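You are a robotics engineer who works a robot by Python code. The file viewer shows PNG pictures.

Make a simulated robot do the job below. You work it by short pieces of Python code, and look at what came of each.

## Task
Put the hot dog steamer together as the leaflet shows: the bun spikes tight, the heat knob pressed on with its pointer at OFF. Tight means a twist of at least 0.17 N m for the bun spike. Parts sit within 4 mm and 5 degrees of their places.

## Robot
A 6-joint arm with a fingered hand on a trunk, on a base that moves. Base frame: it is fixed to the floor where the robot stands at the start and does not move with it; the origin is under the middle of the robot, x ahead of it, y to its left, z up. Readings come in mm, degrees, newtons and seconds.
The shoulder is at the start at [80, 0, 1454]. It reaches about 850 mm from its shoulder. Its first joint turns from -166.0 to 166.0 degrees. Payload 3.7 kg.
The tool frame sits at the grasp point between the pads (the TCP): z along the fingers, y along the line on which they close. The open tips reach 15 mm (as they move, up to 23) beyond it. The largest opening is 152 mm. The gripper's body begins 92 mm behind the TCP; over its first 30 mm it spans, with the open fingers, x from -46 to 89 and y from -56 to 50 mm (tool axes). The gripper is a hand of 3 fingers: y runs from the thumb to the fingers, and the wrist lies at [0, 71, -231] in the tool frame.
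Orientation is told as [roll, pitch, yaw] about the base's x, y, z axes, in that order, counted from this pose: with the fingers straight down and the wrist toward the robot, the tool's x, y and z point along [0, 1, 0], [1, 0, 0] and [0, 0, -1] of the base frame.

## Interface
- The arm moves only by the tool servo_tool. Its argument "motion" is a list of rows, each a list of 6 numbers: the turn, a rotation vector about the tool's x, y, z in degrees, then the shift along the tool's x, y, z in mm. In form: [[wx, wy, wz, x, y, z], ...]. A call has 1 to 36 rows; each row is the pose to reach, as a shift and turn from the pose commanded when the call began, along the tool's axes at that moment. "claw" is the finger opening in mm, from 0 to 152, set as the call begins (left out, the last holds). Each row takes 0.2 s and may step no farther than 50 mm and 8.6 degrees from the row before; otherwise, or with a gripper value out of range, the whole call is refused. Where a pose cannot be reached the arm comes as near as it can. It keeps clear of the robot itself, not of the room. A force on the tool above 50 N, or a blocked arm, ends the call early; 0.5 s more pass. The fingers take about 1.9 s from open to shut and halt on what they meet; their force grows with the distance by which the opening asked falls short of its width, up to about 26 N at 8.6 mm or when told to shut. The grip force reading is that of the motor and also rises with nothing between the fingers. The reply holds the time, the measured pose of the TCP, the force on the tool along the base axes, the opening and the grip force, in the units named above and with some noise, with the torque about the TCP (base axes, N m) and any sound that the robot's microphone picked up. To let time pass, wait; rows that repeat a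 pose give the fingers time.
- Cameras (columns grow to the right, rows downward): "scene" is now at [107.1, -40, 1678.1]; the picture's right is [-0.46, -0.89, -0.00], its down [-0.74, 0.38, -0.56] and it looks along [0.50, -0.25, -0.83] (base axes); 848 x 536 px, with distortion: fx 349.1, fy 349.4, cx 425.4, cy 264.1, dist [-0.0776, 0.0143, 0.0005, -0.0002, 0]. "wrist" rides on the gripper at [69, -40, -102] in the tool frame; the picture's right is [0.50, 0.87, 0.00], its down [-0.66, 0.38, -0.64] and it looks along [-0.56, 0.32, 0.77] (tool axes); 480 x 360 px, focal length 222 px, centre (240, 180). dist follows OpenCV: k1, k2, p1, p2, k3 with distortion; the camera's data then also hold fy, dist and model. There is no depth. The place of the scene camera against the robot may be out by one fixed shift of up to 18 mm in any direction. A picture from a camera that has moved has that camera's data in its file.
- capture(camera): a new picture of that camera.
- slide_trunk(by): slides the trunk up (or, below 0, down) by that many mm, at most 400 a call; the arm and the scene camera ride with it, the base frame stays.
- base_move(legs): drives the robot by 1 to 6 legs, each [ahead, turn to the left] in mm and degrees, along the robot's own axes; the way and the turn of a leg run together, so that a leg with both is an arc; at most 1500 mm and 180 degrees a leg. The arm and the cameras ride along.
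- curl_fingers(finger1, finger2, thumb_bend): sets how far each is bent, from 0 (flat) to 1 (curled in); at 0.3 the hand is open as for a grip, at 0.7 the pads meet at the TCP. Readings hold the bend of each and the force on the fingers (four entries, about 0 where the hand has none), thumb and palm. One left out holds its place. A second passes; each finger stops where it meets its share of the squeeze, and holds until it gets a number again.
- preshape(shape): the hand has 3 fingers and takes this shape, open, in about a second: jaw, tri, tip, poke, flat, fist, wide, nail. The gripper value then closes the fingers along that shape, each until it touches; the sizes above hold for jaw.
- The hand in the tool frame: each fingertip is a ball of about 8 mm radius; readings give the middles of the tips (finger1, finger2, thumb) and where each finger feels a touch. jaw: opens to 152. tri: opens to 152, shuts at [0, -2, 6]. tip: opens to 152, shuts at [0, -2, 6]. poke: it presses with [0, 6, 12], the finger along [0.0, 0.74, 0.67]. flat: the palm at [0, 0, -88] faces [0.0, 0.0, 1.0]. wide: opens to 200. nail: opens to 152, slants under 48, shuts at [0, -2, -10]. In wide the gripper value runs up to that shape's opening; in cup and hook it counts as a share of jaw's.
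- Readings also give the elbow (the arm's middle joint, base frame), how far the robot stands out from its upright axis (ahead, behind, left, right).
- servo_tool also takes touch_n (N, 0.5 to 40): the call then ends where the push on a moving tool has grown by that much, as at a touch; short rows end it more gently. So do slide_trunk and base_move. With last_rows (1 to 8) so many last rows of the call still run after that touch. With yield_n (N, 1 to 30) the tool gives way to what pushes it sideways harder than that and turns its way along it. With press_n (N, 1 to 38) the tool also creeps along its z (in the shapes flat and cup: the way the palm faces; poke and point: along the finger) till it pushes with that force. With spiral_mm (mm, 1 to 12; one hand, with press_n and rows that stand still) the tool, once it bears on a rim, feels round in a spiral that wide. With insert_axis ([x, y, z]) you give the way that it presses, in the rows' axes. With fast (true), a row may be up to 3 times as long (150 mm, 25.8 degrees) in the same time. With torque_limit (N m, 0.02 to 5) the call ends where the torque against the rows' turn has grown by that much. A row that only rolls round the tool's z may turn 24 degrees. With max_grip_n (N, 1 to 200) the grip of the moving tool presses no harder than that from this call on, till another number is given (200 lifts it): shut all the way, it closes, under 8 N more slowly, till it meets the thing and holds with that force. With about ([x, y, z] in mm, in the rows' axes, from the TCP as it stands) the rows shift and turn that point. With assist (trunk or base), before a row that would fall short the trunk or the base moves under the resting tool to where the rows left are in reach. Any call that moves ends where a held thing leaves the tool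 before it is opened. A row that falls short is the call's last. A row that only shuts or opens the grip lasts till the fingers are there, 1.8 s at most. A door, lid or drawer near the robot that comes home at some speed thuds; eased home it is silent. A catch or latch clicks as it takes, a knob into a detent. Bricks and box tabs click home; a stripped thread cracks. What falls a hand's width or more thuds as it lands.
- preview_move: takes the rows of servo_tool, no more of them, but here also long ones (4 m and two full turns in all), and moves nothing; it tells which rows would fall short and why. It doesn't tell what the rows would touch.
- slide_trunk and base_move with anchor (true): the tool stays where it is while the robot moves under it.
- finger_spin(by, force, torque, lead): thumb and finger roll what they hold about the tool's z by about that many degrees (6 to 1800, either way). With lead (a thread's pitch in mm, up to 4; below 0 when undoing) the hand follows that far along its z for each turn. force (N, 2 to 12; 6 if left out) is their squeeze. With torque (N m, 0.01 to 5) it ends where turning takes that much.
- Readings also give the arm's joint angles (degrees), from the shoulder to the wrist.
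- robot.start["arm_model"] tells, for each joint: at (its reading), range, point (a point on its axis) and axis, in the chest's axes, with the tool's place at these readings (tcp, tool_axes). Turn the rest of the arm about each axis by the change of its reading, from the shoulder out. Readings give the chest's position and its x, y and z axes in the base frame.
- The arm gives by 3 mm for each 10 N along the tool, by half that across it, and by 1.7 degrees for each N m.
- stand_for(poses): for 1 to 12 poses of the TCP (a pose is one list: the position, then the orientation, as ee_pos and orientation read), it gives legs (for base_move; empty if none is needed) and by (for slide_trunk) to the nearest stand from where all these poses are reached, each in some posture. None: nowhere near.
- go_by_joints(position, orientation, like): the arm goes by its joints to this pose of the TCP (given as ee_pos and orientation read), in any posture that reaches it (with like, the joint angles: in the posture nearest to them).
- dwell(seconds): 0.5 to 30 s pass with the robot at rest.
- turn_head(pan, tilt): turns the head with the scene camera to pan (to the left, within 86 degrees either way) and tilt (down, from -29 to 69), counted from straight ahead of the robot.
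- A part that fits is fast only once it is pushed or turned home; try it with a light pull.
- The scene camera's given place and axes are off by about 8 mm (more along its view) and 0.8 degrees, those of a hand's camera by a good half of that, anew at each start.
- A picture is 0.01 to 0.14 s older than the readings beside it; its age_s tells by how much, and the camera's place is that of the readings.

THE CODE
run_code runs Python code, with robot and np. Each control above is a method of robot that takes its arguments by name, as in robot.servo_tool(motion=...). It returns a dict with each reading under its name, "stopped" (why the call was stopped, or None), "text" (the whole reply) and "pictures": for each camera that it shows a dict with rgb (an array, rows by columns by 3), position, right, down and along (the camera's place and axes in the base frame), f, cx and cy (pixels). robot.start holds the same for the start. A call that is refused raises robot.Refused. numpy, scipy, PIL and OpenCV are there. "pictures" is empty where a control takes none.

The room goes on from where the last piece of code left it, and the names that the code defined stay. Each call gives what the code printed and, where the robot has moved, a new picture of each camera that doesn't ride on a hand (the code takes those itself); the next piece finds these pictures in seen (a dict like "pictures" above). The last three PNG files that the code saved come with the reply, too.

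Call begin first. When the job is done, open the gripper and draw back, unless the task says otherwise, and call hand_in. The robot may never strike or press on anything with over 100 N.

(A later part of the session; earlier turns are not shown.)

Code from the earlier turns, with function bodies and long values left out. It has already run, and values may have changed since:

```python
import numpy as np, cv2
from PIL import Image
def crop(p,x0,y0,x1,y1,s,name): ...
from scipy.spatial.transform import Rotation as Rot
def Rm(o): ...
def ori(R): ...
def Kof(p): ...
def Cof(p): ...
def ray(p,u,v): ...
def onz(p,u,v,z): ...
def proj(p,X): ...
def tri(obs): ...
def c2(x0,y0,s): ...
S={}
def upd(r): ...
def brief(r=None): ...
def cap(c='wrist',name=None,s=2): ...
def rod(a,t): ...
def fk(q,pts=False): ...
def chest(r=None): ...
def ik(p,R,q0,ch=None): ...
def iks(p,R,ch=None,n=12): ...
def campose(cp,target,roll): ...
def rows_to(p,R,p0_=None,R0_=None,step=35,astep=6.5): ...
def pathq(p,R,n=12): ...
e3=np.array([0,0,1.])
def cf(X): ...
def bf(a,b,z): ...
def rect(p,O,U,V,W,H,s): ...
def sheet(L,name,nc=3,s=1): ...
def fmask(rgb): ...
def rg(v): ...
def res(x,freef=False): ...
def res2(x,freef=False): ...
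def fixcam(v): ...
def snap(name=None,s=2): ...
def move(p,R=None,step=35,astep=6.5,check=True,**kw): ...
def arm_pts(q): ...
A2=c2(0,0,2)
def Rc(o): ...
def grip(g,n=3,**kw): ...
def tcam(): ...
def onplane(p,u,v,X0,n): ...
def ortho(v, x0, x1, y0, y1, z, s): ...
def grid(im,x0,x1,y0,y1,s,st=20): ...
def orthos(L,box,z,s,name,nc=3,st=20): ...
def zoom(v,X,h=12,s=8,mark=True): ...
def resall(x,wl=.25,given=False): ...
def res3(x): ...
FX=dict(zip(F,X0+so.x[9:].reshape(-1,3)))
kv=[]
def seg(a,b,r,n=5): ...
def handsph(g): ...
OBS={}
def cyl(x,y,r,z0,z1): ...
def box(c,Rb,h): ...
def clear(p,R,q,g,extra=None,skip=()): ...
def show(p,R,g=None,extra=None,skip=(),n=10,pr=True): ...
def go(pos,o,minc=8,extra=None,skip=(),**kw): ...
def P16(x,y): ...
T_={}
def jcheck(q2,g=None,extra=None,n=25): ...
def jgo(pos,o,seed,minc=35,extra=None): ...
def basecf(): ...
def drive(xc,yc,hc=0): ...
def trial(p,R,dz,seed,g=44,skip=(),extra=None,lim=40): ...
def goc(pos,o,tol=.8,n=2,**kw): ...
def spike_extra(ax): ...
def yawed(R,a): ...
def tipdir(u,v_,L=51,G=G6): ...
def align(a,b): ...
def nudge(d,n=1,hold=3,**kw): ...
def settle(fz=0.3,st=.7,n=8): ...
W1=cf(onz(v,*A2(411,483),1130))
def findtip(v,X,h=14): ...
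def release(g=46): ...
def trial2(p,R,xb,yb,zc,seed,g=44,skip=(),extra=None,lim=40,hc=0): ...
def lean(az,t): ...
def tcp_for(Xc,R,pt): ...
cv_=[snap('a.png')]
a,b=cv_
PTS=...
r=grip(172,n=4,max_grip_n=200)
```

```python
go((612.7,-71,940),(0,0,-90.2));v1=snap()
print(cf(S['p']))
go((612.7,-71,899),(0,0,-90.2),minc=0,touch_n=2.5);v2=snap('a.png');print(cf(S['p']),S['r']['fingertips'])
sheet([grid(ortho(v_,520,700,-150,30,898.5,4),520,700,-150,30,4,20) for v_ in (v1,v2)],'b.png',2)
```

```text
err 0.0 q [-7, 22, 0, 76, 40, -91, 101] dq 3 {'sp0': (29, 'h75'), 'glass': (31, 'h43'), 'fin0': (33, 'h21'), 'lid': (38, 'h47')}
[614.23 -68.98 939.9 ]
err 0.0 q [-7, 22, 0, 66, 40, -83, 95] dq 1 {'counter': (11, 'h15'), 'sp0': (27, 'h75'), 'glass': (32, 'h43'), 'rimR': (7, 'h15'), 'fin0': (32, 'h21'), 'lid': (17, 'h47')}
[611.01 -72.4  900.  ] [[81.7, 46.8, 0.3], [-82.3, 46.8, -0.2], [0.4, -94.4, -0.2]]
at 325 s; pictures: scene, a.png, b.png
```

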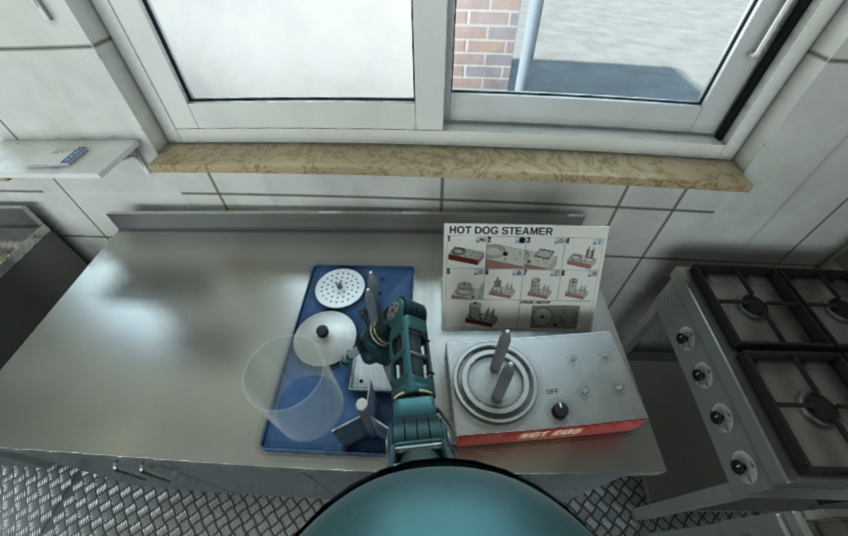

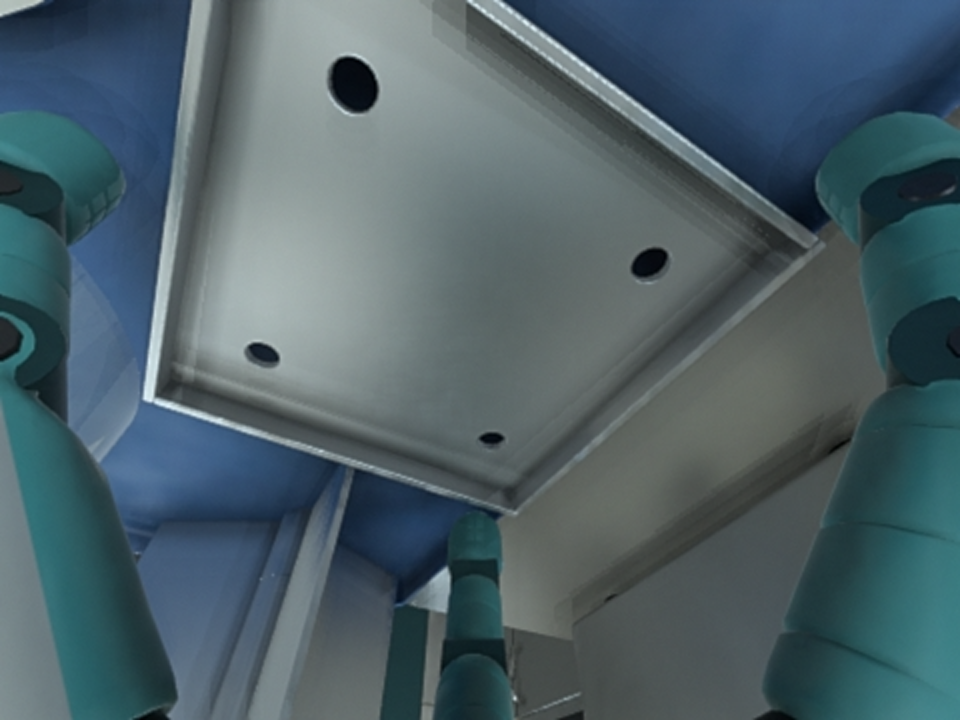

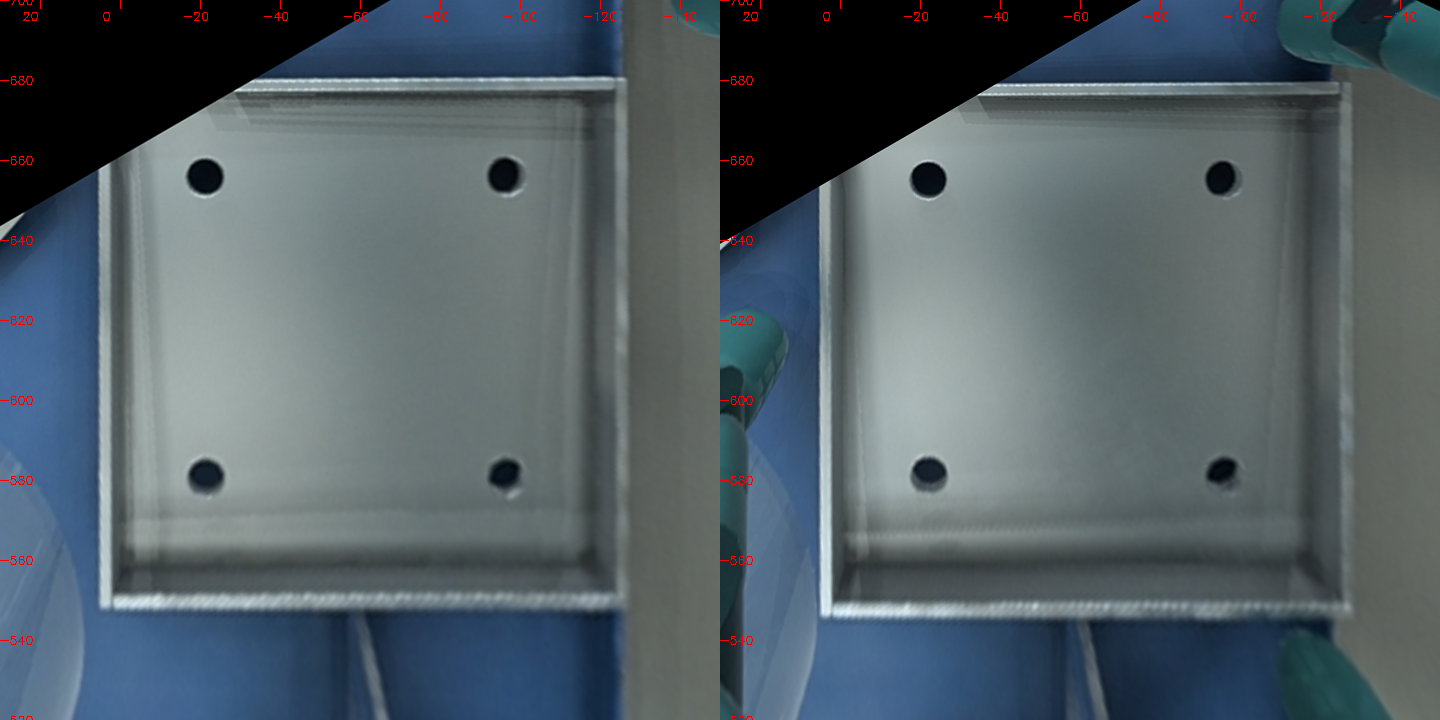

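```python
nudge(bf(1.5,4,-1),hold=1)
r=grip(100,n=2,max_grip_n=5);brief();print(r['fingertips'],r['finger forces'])
r=grip(100,n=4,max_grip_n=12);brief();print(r['fingertips'],r['finger forces'],r.get('mean force'))
c1=snap('a.png')
sheet([grid(ortho(v_,520,700,-150,30,898.5,4),520,700,-150,30,4,20) for v_ in (c1,)],'b.png',1)
```

```text
{'t': 327.2, 'stopped': 'stopped in row 2: the held thing left the tool; the commanded pose is now the measured one', 'ee_pos': [564.4, -249.2, 897.9], 'orientation': [0.0, 0.1, -107.6], 'wrist_force': [-1.0, -0.5, 0.5], 'wrist_torque': [0.0, -0.03, -0.05], 'finger_gap': 147.3, 'grasp_force': 4.9, 'joint angles': [-6.9, 22.7, 0.0, 65.1, 40.0, -82.9, 95.0]}
[[71.7, 41.8, 4.8], [-72.3, 41.6, 4.7], [0.4, -83.6, 5.3]] [7.1, 7.4, 0.0, 0.1, 0.0, 0.1]
{'t': 328.3, 'stopped': None, 'ee_pos': [564.9, -249.6, 899.1], 'orientation': [-0.1, 0.2, -107.6], 'wrist_force': [-0.6, 0.0, 2.5], 'wrist_torque': [0.01, -0.01, -0.04], 'finger_gap': 146.6, 'grasp_force': 11.5, 'joint angles': [-6.9, 22.7, 0.0, 65.1, 40.1, -82.9, 95.0]}
[[72.9, 41.0, 6.1], [-71.7, 41.0, 6.1], [0.1, -80.2, 7.5]] [14.4, 14.0, 0.1, 0.0, 3.6, 0.0] [-0.06, -0.5, 0.45]
at 329 s; pictures: scene, a.png, b.png
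```

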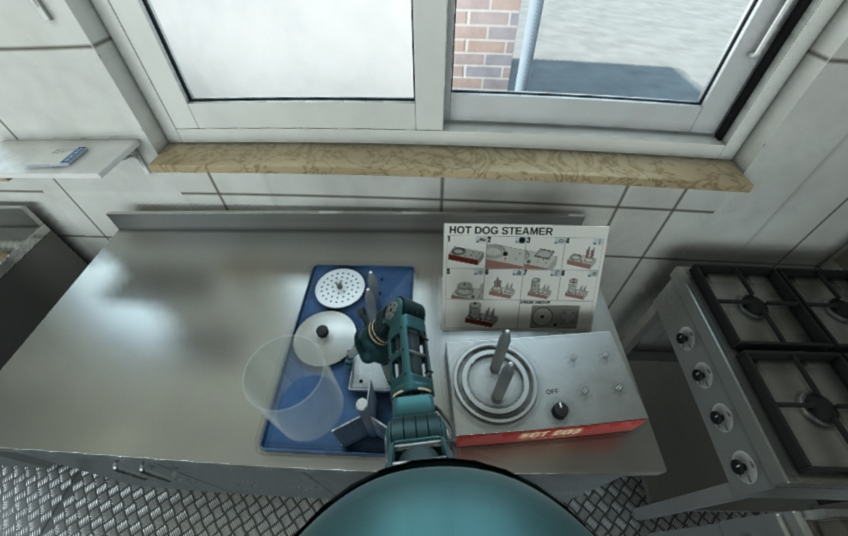

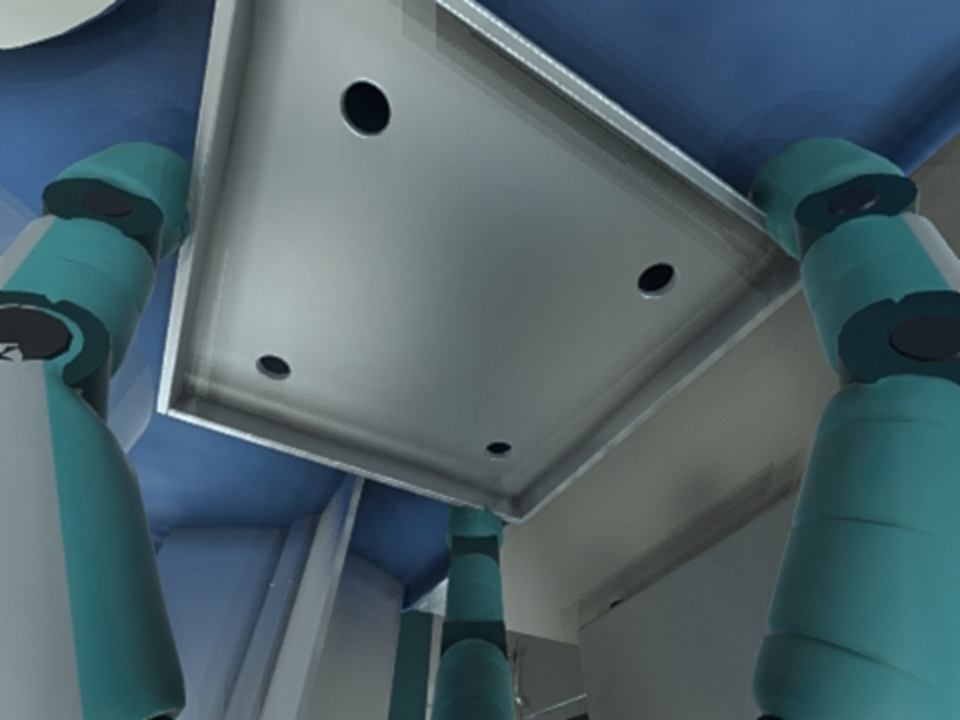

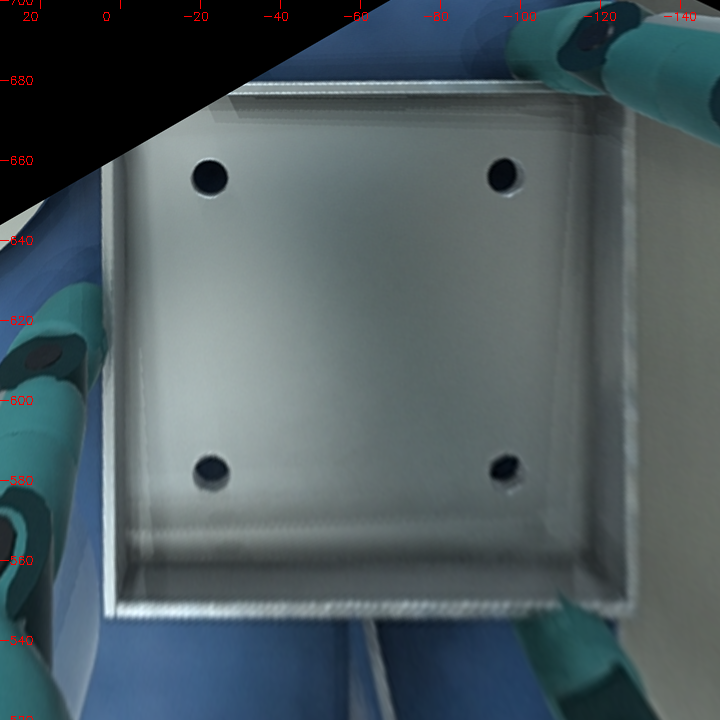

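```python
r=grip(100,n=5,max_grip_n=17);print(r['fingertips'],r['finger forces'],r['grasp_force'])
c1=snap()
r=nudge([0,0,15],n=5);print(r['fingertips'],r['finger forces'],r['mean force'],r['wrist_torque'])
c2_=snap('a.png')
def holes_px(v_,guess):
    g=cv2.cvtColor(v_['rgb'],cv2.COLOR_RGB2GRAY).astype(float);out=[]
    for u,vv in guess:
        u,vv=int(round(u)),int(round(vv));h=18;P=g[vv-h:vv+h+1,u-h:u+h+1];bg=np.median(P);m=P<(bg+P.min())/2
        yy,xx=np.nonzero(m);out.append((u-h+xx.mean(),vv-h+yy.mean()))
    return np.array(out)
gs=np.array([(366,107),(657,280),(499,449),(273,367)])/2
print(holes_px(c1,gs),holes_px(c2_,gs))
```

```text
[[71.6, 40.9, 5.9], [-71.0, 41.3, 5.9], [-0.2, -78.8, 7.3]] [18.9, 19.1, 0.0, 0.1, 8.6, 0.1] 17.2
[[71.6, 40.9, 5.9], [-71.0, 41.3, 5.9], [-0.2, -78.8, 7.3]] [19.0, 19.0, 0.0, 0.1, 8.4, 0.0] [0.15, 0.04, -1.28] [-0.03, 0.01, 0.0]
[[183.06  53.68]
 [328.01 138.51]
 [248.94 223.65]
 [136.44 183.77]] [[183.39  53.78]
 [327.98 138.4 ]
 [248.55 228.93]
 [135.92 184.41]]
at 333 s; pictures: scene, a.png
```

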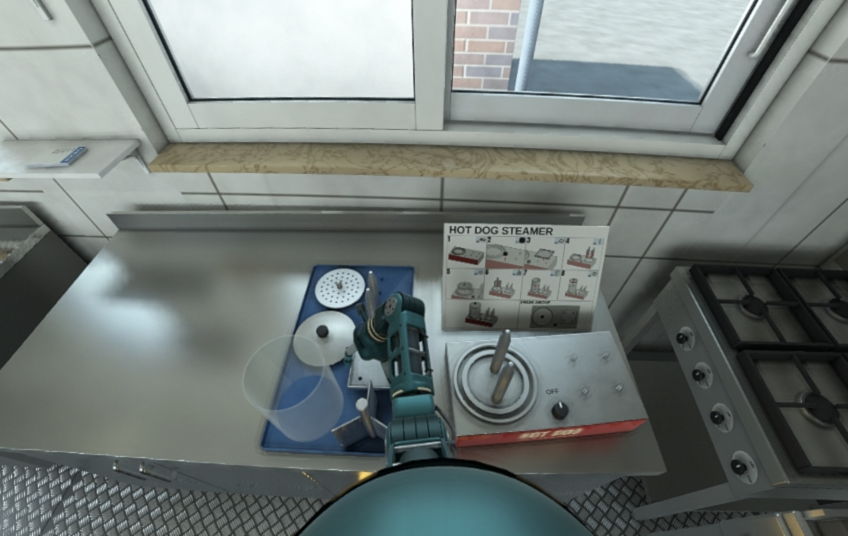

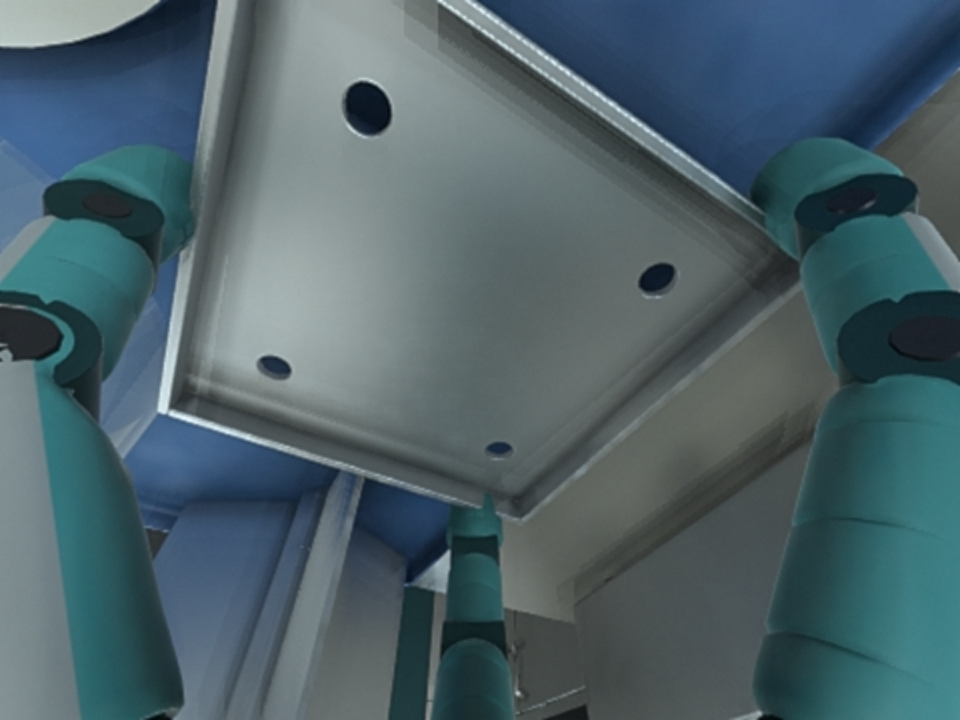

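```python
def pnp(Xm,uv,p):
    ok,rv,tv=cv2.solvePnP(np.array(Xm,float),np.array(uv,float),Kof(p),None,flags=cv2.SOLVEPNP_IPPE)
    rv,tv=cv2.solvePnPRefineLM(np.array(Xm,float),np.array(uv,float),Kof(p),None,rv,tv)
    Rr=Cof(p).T@cv2.Rodrigues(rv)[0];t=Cof(p).T@tv[:,0]+p['position']
    return Rr,t,np.abs(proj(p,np.array(Xm)@Rr.T+t)-uv).max()
Hm=[(40,-40,0),(40,40,0),(-40,40,0),(-40,-40,0)]
Rt,tt,e=pnp(Hm,np.array([A2(367,107.5),A2(658,280),A2(499.5,450.5),A2(274,367)]),tcam());print(Rt,tt,e,Rot.from_matrix(Rt).as_rotvec(degrees=True))
ET=np.array([np.r_[x,y-7,5,8] for x in np.linspace(-60,60,7) for y in np.linspace(-60,60,7)])
go((616,-72,1000),(0,0,-90),extra=ET,minc=5,skip=('rimR',),step=20)
go((640,-100,1075),(0,0,-100),extra=ET,step=20)
go((660,-150,1170),lean(0,10)@Rc([0,0,-125]),extra=ET,step=20)
go((640,-340,1185),lean(-20,10)@Rc([0,0,-155]),extra=ET,step=20)
go((580,-560,1175),lean(-40,8)@Rc([0,0,-175]),extra=ET,step=20)
go((562,-572,1040),(0,0,-174.6),extra=ET,step=20)
c3=snap('a.png');brief()
```

```text
[[ 1.    0.01 -0.  ]
 [-0.01  1.    0.01]
 [ 0.   -0.01  1.  ]] [ 0.29 -7.31  8.32] 0.13094607965220462 [-0.61 -0.13 -0.52]
err 0.0 q [-6, 23, 0, 86, 40, -100, 108] dq 2 {'counter': (32, 'h15'), 'sp0': (26, 'h75'), 'glass': (16, 'h80'), 'fin0': (16, 'h83'), 'lid': (19, 'h122')}
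err 0.0 q [-3, 29, 0, 94, 41, -106, 122] dq 1 {'sp0': (21, 'h122'), 'glass': (24, 'h80'), 'fin0': (20, 'h83')}
err 0.0 q [3, 31, 0, 113, 34, -106, 142] dq 3 {'sp0': (36, 'h122')}
err 0.0 q [26, 31, 0, 116, 31, -106, 148] dq 2 {'w1': (30, 'h93')}
err 0.0 q [51, 39, 0, 96, 33, -100, 140] dq 3 {'w1': (24, 'h31')}
err 0.0 q [53, 35, 0, 75, 33, -86, 127] dq 3 {}
{'t': 346.2, 'stopped': None, 'ee_pos': [364.6, -713.6, 1040.3], 'orientation': [0.0, 0.3, 168.0], 'wrist_force': [0.5, 0.9, -1.8], 'wrist_torque': [-0.03, 0.02, 0.0], 'finger_gap': 145.2, 'grasp_force': 16.9, 'joint angles': [53.1, 34.5, 0.0, 75.5, 33.0, -86.0, 127.6]}
at 346 s; pictures: scene, a.png
```

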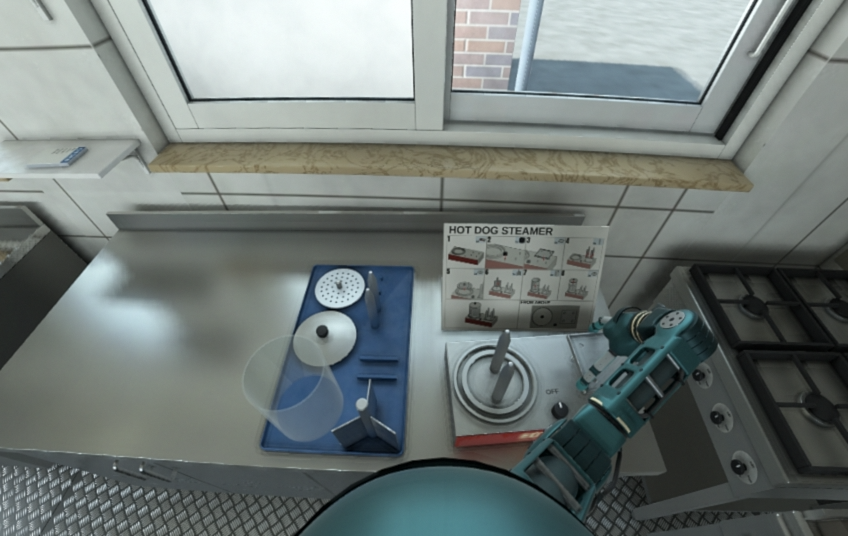

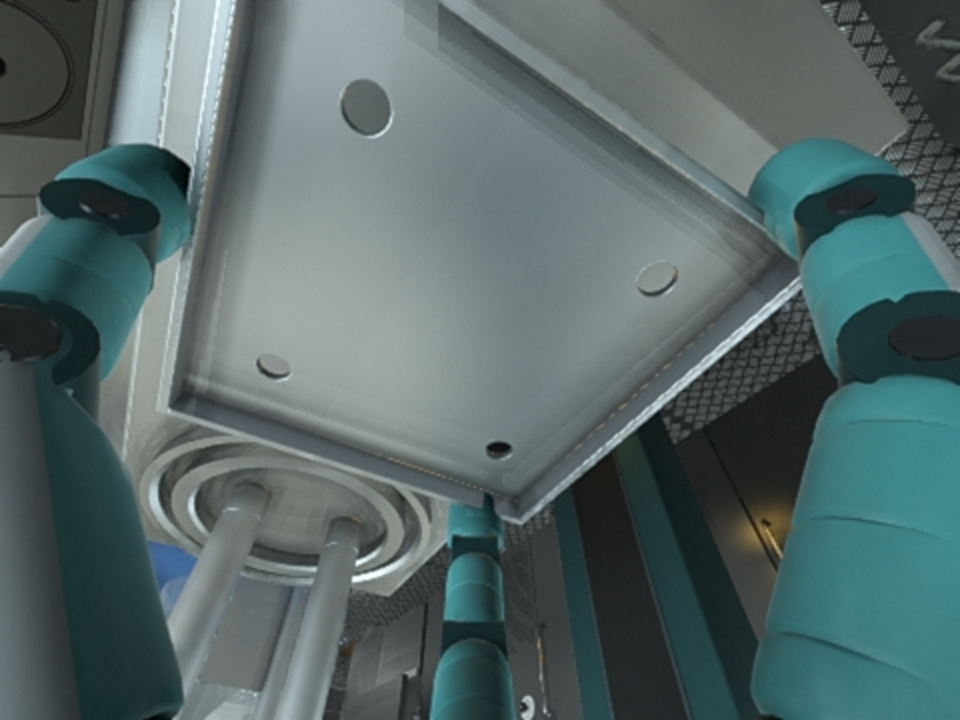

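```python
SC=np.mean([cf(FX[n]) for n in ('FL','FR','BL','BR')],0);print(SC)
RT=Rc([0,0,-174.6])@Rt.T;print(ori(RT))
go(tcp_for((SC[0],SC[1],988.5),RT,tt),RT,step=15)
c4=snap('a.png');print(cf(S['p']),S['r']['mean force'])
def holeview(v_,name):
    ims=[]
    for h_ in Hm:
        Xh=v_['tp']+v_['tR']@(Rt@np.array(h_,float)+tt);ims.append(zoom(v_,Xh,20,9))
    sheet(ims,name,4)
holeview(c4,'b.png')
for n in ('BR','FR','FL','BL'): print(n,proj(c4,FX[n]))
print([proj(tcam(),Rt@np.array(h_,float)+tt) for h_ in Hm])
```

```text
[ 569.07 -571.72  982.77]
[  0.12   0.61 167.48]
err 0.0 q [53, 33, 0, 68, 34, -78, 123] dq 1 {'steamer': (16, 'h31'), 'knob': (26, 'h31')}
[ 562.41 -570.73  997.8 ] [-0.07, 0.34, -1.68]
BR [[189.11  47.01]]
FR [[328.38 132.41]]
FL [[251.24 218.12]]
BL [[141.07 175.44]]
[array([[183.25,  53.6 ]]), array([[328.86, 139.63]]), array([[249.37, 225.05]]), array([[136.74, 183.2 ]])]
at 348 s; pictures: scene, a.png, b.png
```

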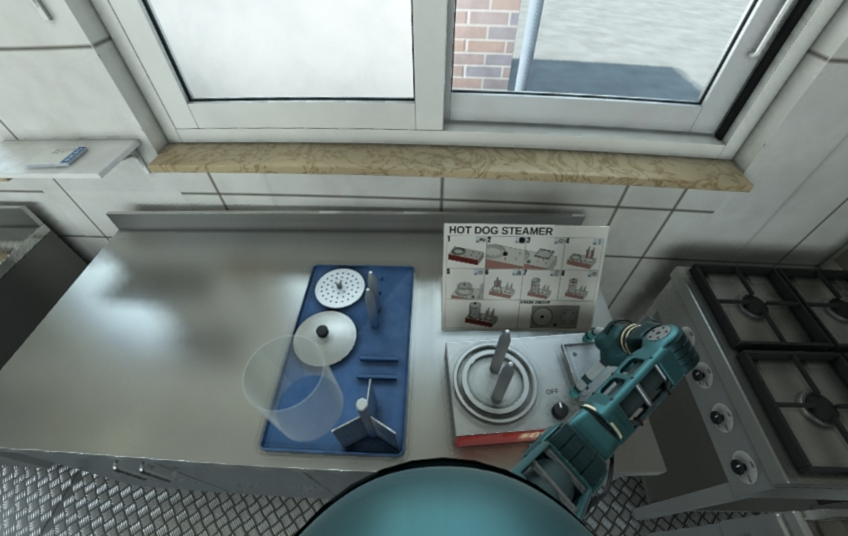

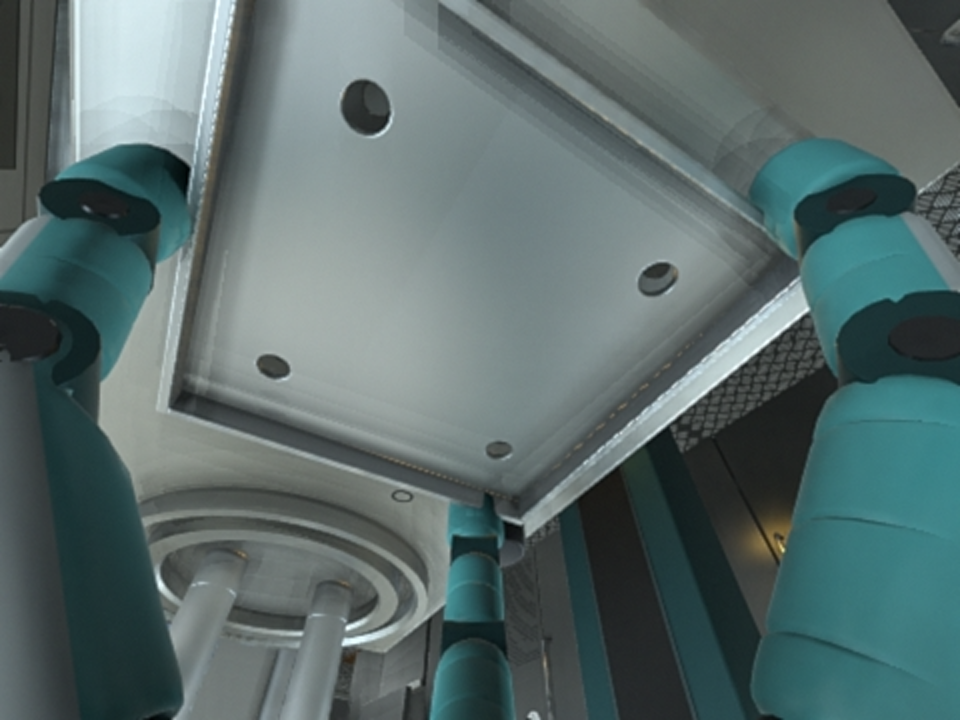

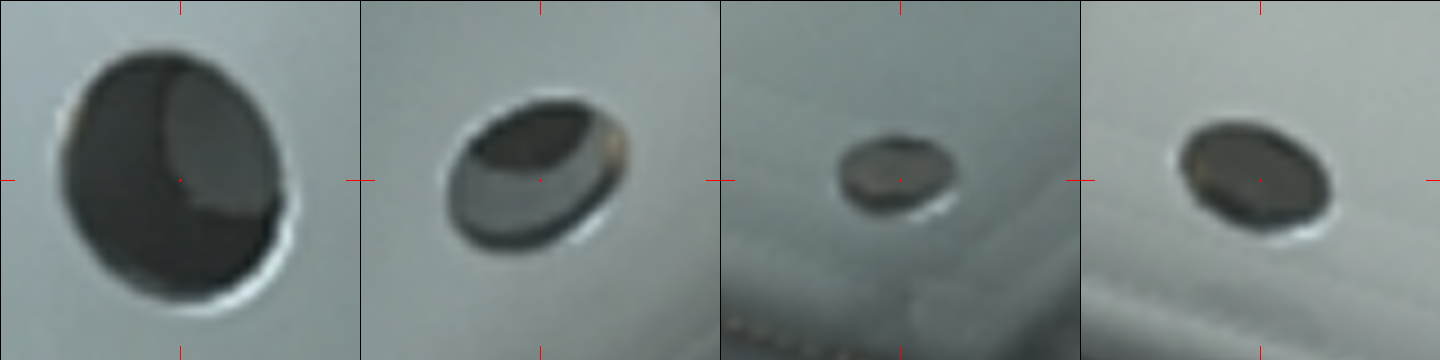

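```python
ds=[]
for h_,uv in zip(Hm,[(189.9,47.5),(328.3,132.9)]):
    Xh=c4['tp']+c4['tR']@(Rt@np.array(h_,float)+tt);Xs=onz(c4,*uv,982.8);ds.append(Xs-Xh);print(cf(Xs-Xh))
d=np.mean(ds,0);d[2]=0
nudge(d+[0,0,-2],hold=2);c5=snap()
r=nudge([0,0,-15],n=15,hold=0,touch_n=2.5);print(cf(S['p']),r['wrist_force'],r['wrist_torque'])
c6=snap('a.png');print(S['r']['mean force']);holeview(c5,'b.png');holeview(c6,'c.png')
```

```text
[-0.82 -1.98 -6.4 ]
[-1.38 -1.21 -6.97]
[ 561.69 -571.8   980.5 ] [-0.9, 0.2, -1.9] [0.0, 0.04, 0.03]
[-0.12, 0.24, -1.82]
at 353 s; pictures: scene, a.png, b.png, c.png
```

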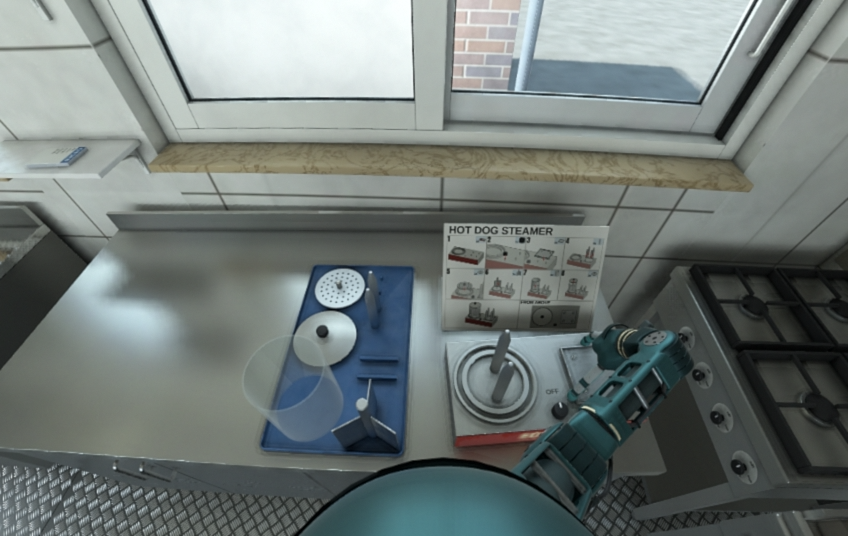

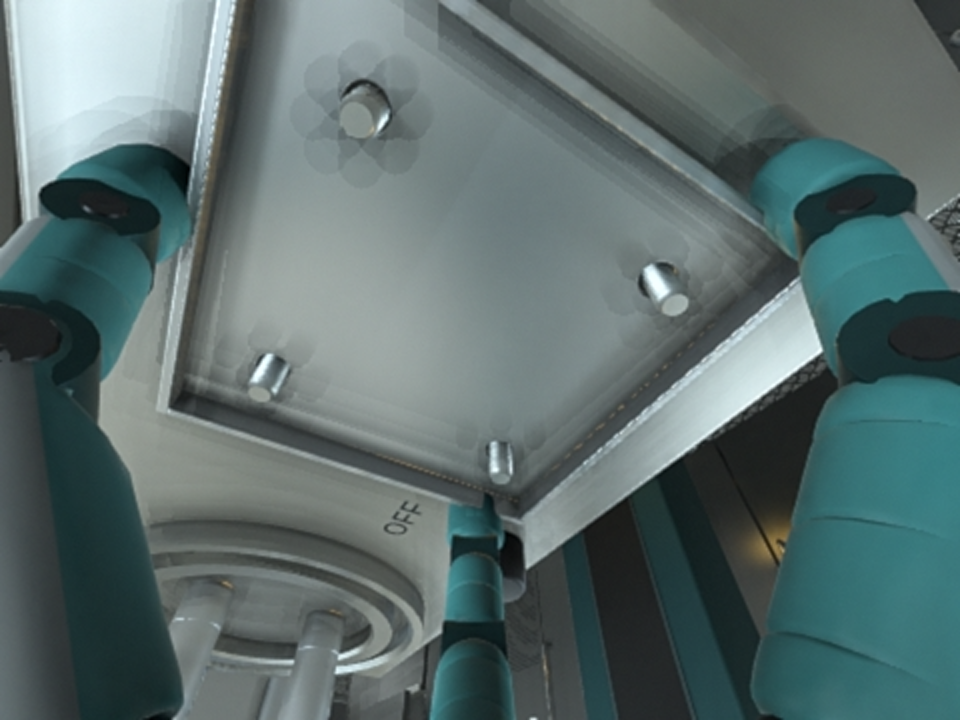

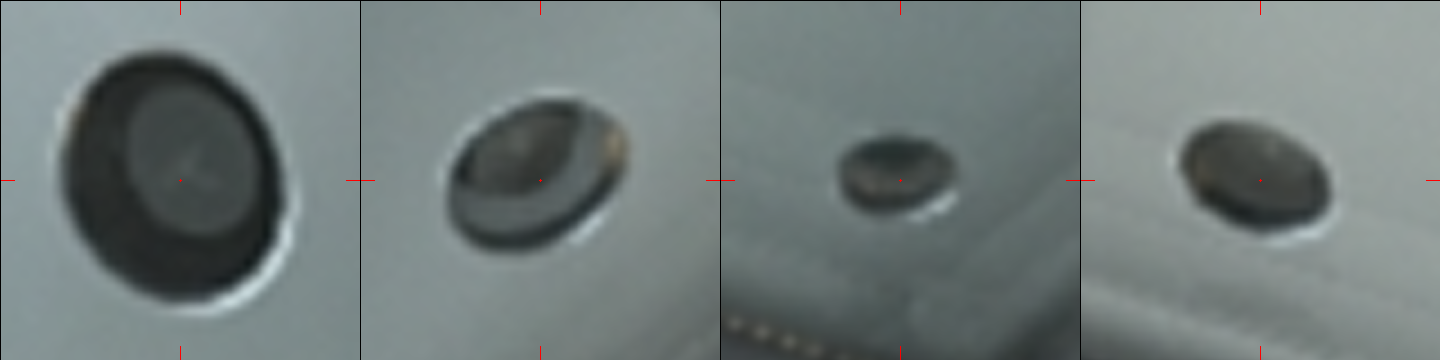

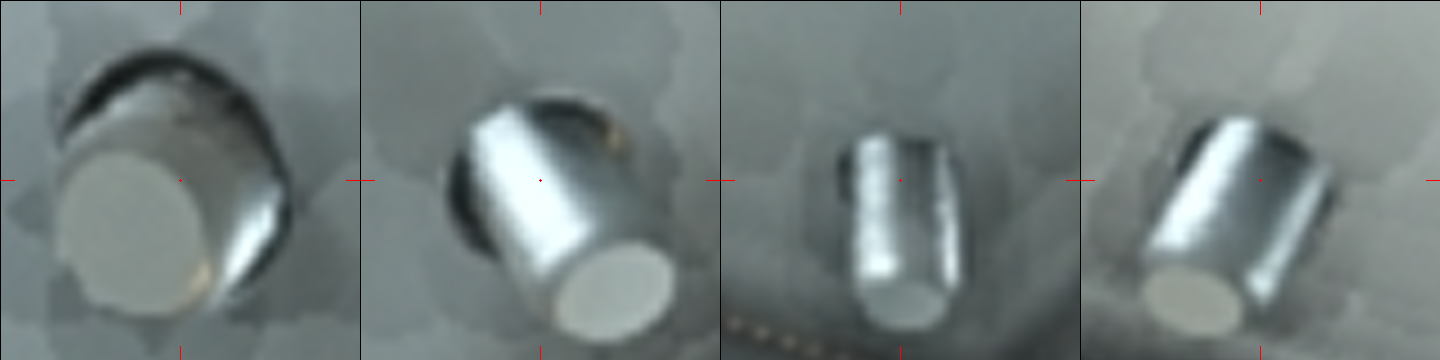

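```python
settle(fz=1.5,st=.8,n=7)
r=grip(100,n=3,max_grip_n=2);print(r['finger forces'])
r=grip(160,n=4);print(r['text'][-200:],r['fingertips'])
nudge([0,0,40],n=4,hold=0)
r=upd(robot.preshape(shape='tip'))
c7=snap('a.png')
Rr,t_,e=pnp(Hm,np.array([proj(c7,FX[n])[0] for n in ('BR','FR','FL','BL')]),c7)
sheet([grid(ortho(c7,485,655,-655,-485,z,4),485,655,-655,-485,4,20) for z in (968,977)],'b.png',2)
```

```text
[ 561.56 -572.05  979.5 ] [0.34, -0.02, -1.45]
[ 561.59 -572.14  979.2 ] [0.22, -0.22, -0.58]
[ 561.62 -572.24  979.  ] [-0.01, -0.03, 0.07]
[ 560.13 -572.81  976.7 ] [-0.25, 0.26, 2.04]
[5.7, 5.7, 0.1, 0.0, 0.0, 0.1]
6.2]
stands out: [539.0, 268.0, 304.0, 473.0]
chest position: [46.3, -226.2, 1476.1]
chest axes: [[0.9607, -0.2774, 0.0], [0.2774, 0.9607, 0.0001], [-0.0001, -0.0001, 1.0]]
head pan, tilt: [0.0, 48.0] [[77.0, 43.9, 4.4], [-77.7, 45.0, 3.9], [0.5, -89.1, 4.4]]
at 364 s; pictures: scene, a.png, b.png
```

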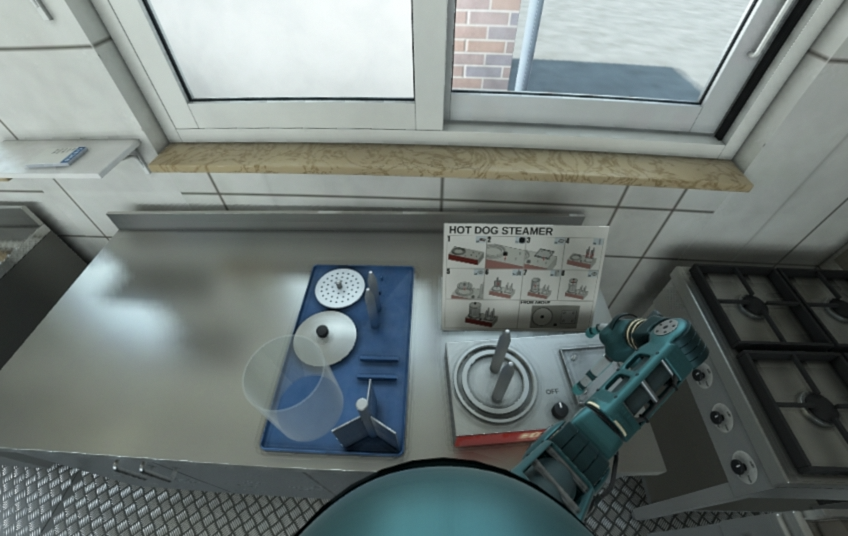

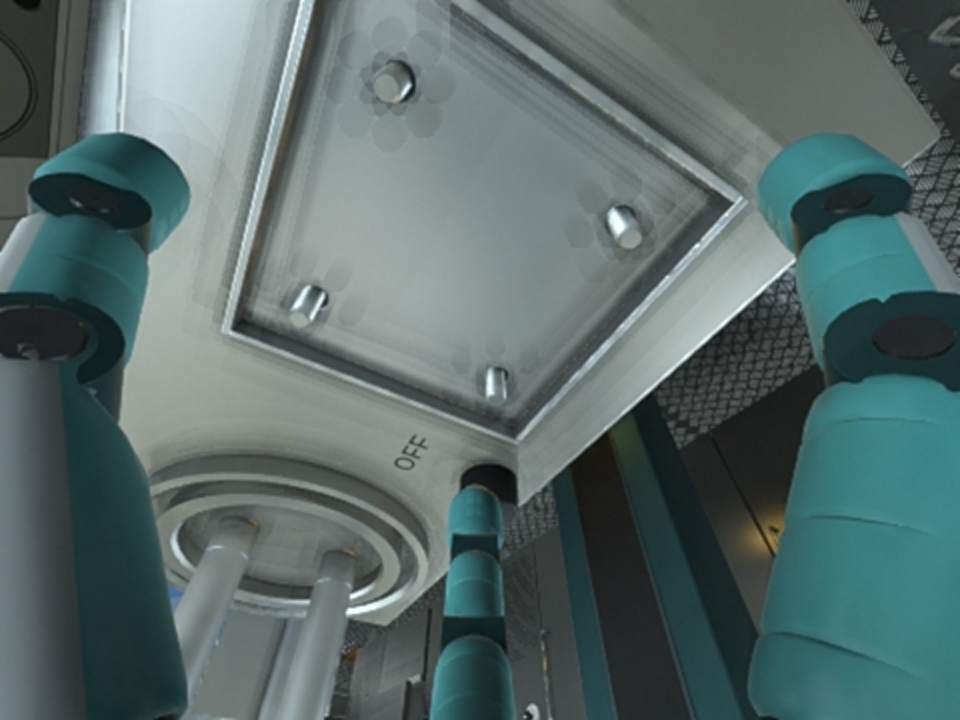

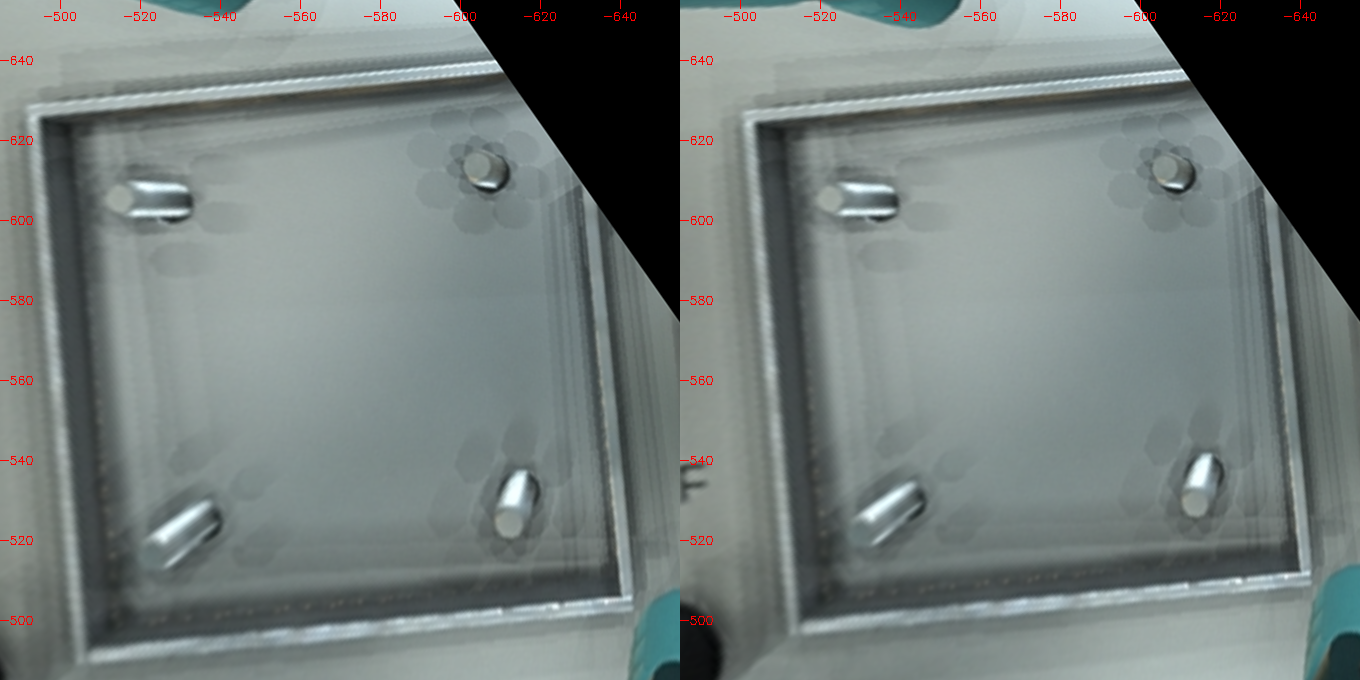

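```python
grip(56,n=2)
go((570,-560,1165),lean(-40,6)@Rc([0,0,-175]))
go((W1[0],W1[1],1165),lean(-20,5)@Rc([0,0,-175]))
v=snap('a.png');Image.fromarray(zoom(v,bf(W1[0],W1[1],1130),14,10)).save('z.png');brief()
def tipfind(v_,X,off,z):
    uv=proj(v_,X)[0]+(np.array(off)-140)/10;return cf(onz(v_,*uv,z))
```

```text
err 0.0 q [52, 39, 0, 95, 34, -100, 139] dq 3 {}
err 0.0 q [27, 24, 0, 127, 20, -108, 163] dq 4 {'w1': (19, 'h31'), 'w2': (34, 'h31')}
{'t': 370.9, 'stopped': None, 'ee_pos': [450.8, -496.6, 1165.9], 'orientation': [1.8, 4.4, 167.9], 'wrist_force': [1.4, -0.1, -0.9], 'wrist_torque': [0.02, 0.03, 0.02], 'finger_gap': 56.3, 'grasp_force': 0.0, 'joint angles': [26.5, 24.1, 0.0, 126.9, 20.6, -109.0, 163.2]}
at 371 s; pictures: scene, a.png, z.png
```

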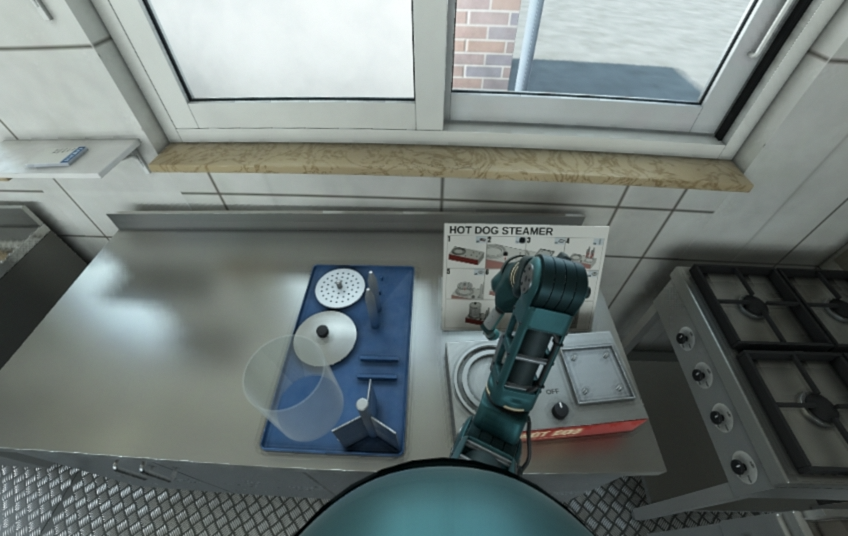

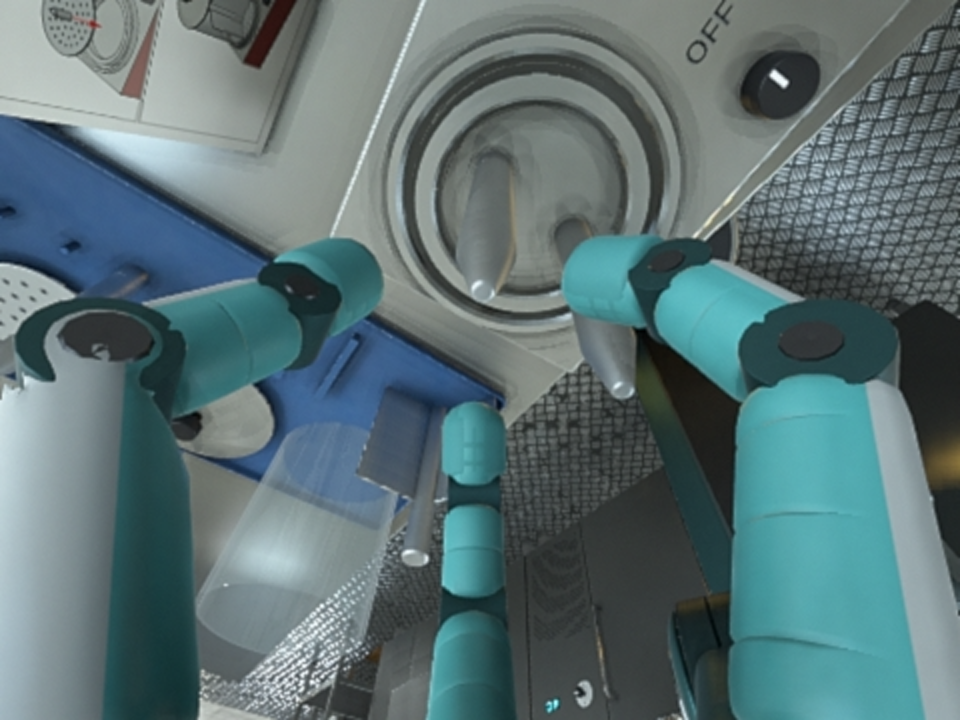

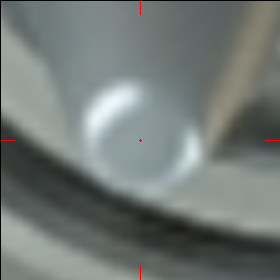

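```python
go((W1[0],W1[1],1125),(0,0,-172),skip=('w1',),step=15);grip(44,n=1)
go((W1[0],W1[1],1086),(0,0,-172),skip=('w1',),step=15)
v=snap('a.png');print(cf(S['p']))
def axisview(v_,name='z.png',h=44):
    im=zoom(dict(v_,**tcam()),[0,0,-h],20,8);Image.fromarray(im).save(name)
axisview(v)
```

```text
err 0.0 q [27, 22, 0, 119, 22, -105, 159] dq 1 {'w2': (30, 'h27')}
err 0.0 q [27, 18, 0, 116, 21, -98, 156] dq 1 {'w2': (29, 'h27')}
[ 577.6 -339.3 1086.1]
at 374 s; pictures: scene, a.png, z.png
```

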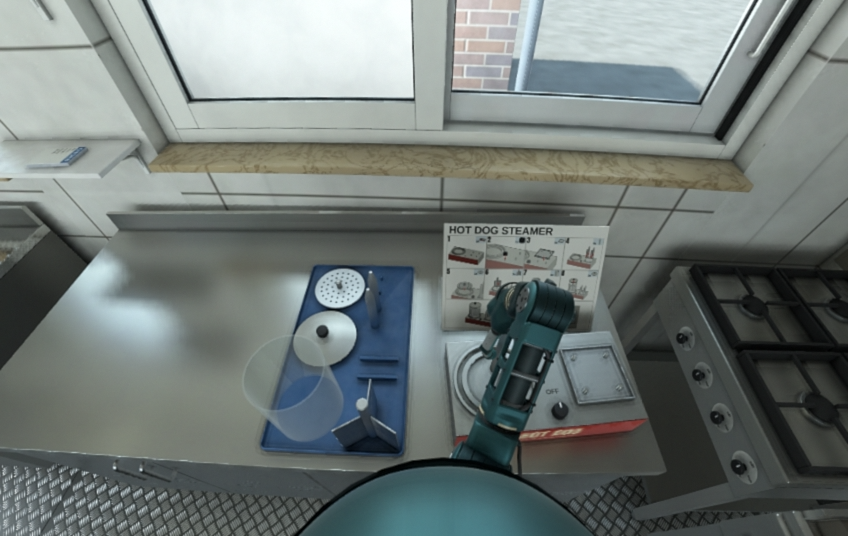

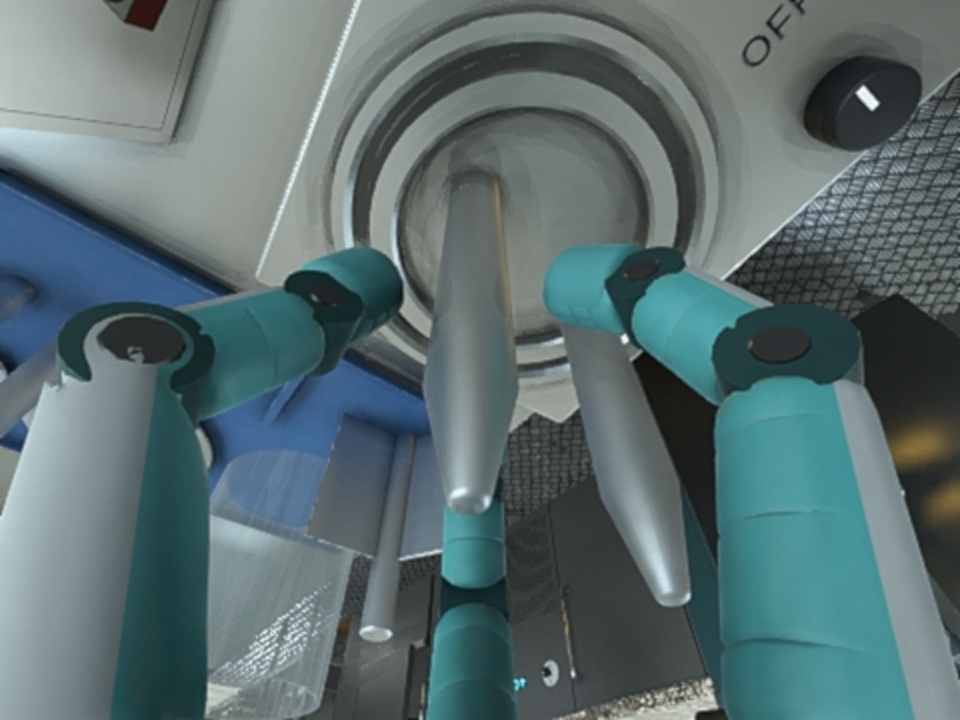

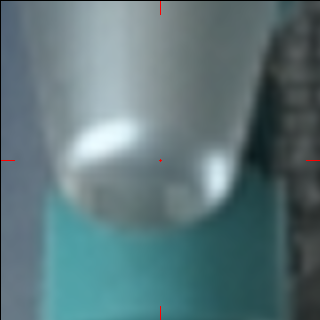

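```python
def takespike():
    grip(0,n=1,max_grip_n=6);r=grip(0,n=3,max_grip_n=18);print(r['fingertips'],r['finger forces']);return snap()
gA=takespike();del OBS['w1']
nudge([0,0,38],n=4,hold=0)
EX=spike_extra(np.array([0,0,1.]))
go((600,-450,1125),(0,0,-172),extra=EX)
ST={n:cf(FX[n]) for n in ('FL','FR','BL','BR')}
go((ST['BR'][0],ST['BR'][1],1122),(0,0,-175),extra=EX)
v=snap('a.png');brief()
def studview(v_,n,name='z.png'):
    im=zoom(v_,FX[n],24,10);c=proj(v_,FX[n])[0]
    B=v_['tp']+v_['tR']@np.array([0,0,120.]);th=np.linspace(0,6.283,24)
    for P in proj(v_,B+11*np.c_[np.cos(th),np.sin(th),0*th]): cv2.circle(im,tuple(((P-c)*10+240).astype(int)),1,(0,255,0),-1)
    Image.fromarray(im).save(name);print('bottom',cf(B),'stud',cf(FX[n]))
studview(v,'BR')
```

```text
[[15.6, 9.1, 6.0], [-15.3, 8.8, 5.5], [-0.4, -15.8, 5.2]] [15.9, 15.8, 0.1, 0.0, 15.8, 0.1]
err 0.0 q [39, 32, 0, 101, 28, -101, 148] dq 2 {'steamer': (39, 'h89'), 'w2': (28, 'h26')}
err 0.0 q [51, 51, 0, 61, 32, -87, 131] dq 5 {'steamer': (37, 'h89')}
{'t': 381.9, 'stopped': None, 'ee_pos': [401.1, -763.9, 1121.2], 'orientation': [0.5, 0.2, 167.5], 'wrist_force': [-0.4, 0.0, -1.3], 'wrist_torque': [-0.04, 0.0, 0.04], 'finger_gap': 18.1, 'grasp_force': 18.3, 'joint angles': [51.2, 50.0, 0.0, 62.8, 31.6, -87.1, 130.7]}
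bottom [ 611.69 -610.01 1001.21] stud [ 612.95 -608.2   981.96]
at 382 s; pictures: scene, a.png, z.png
```

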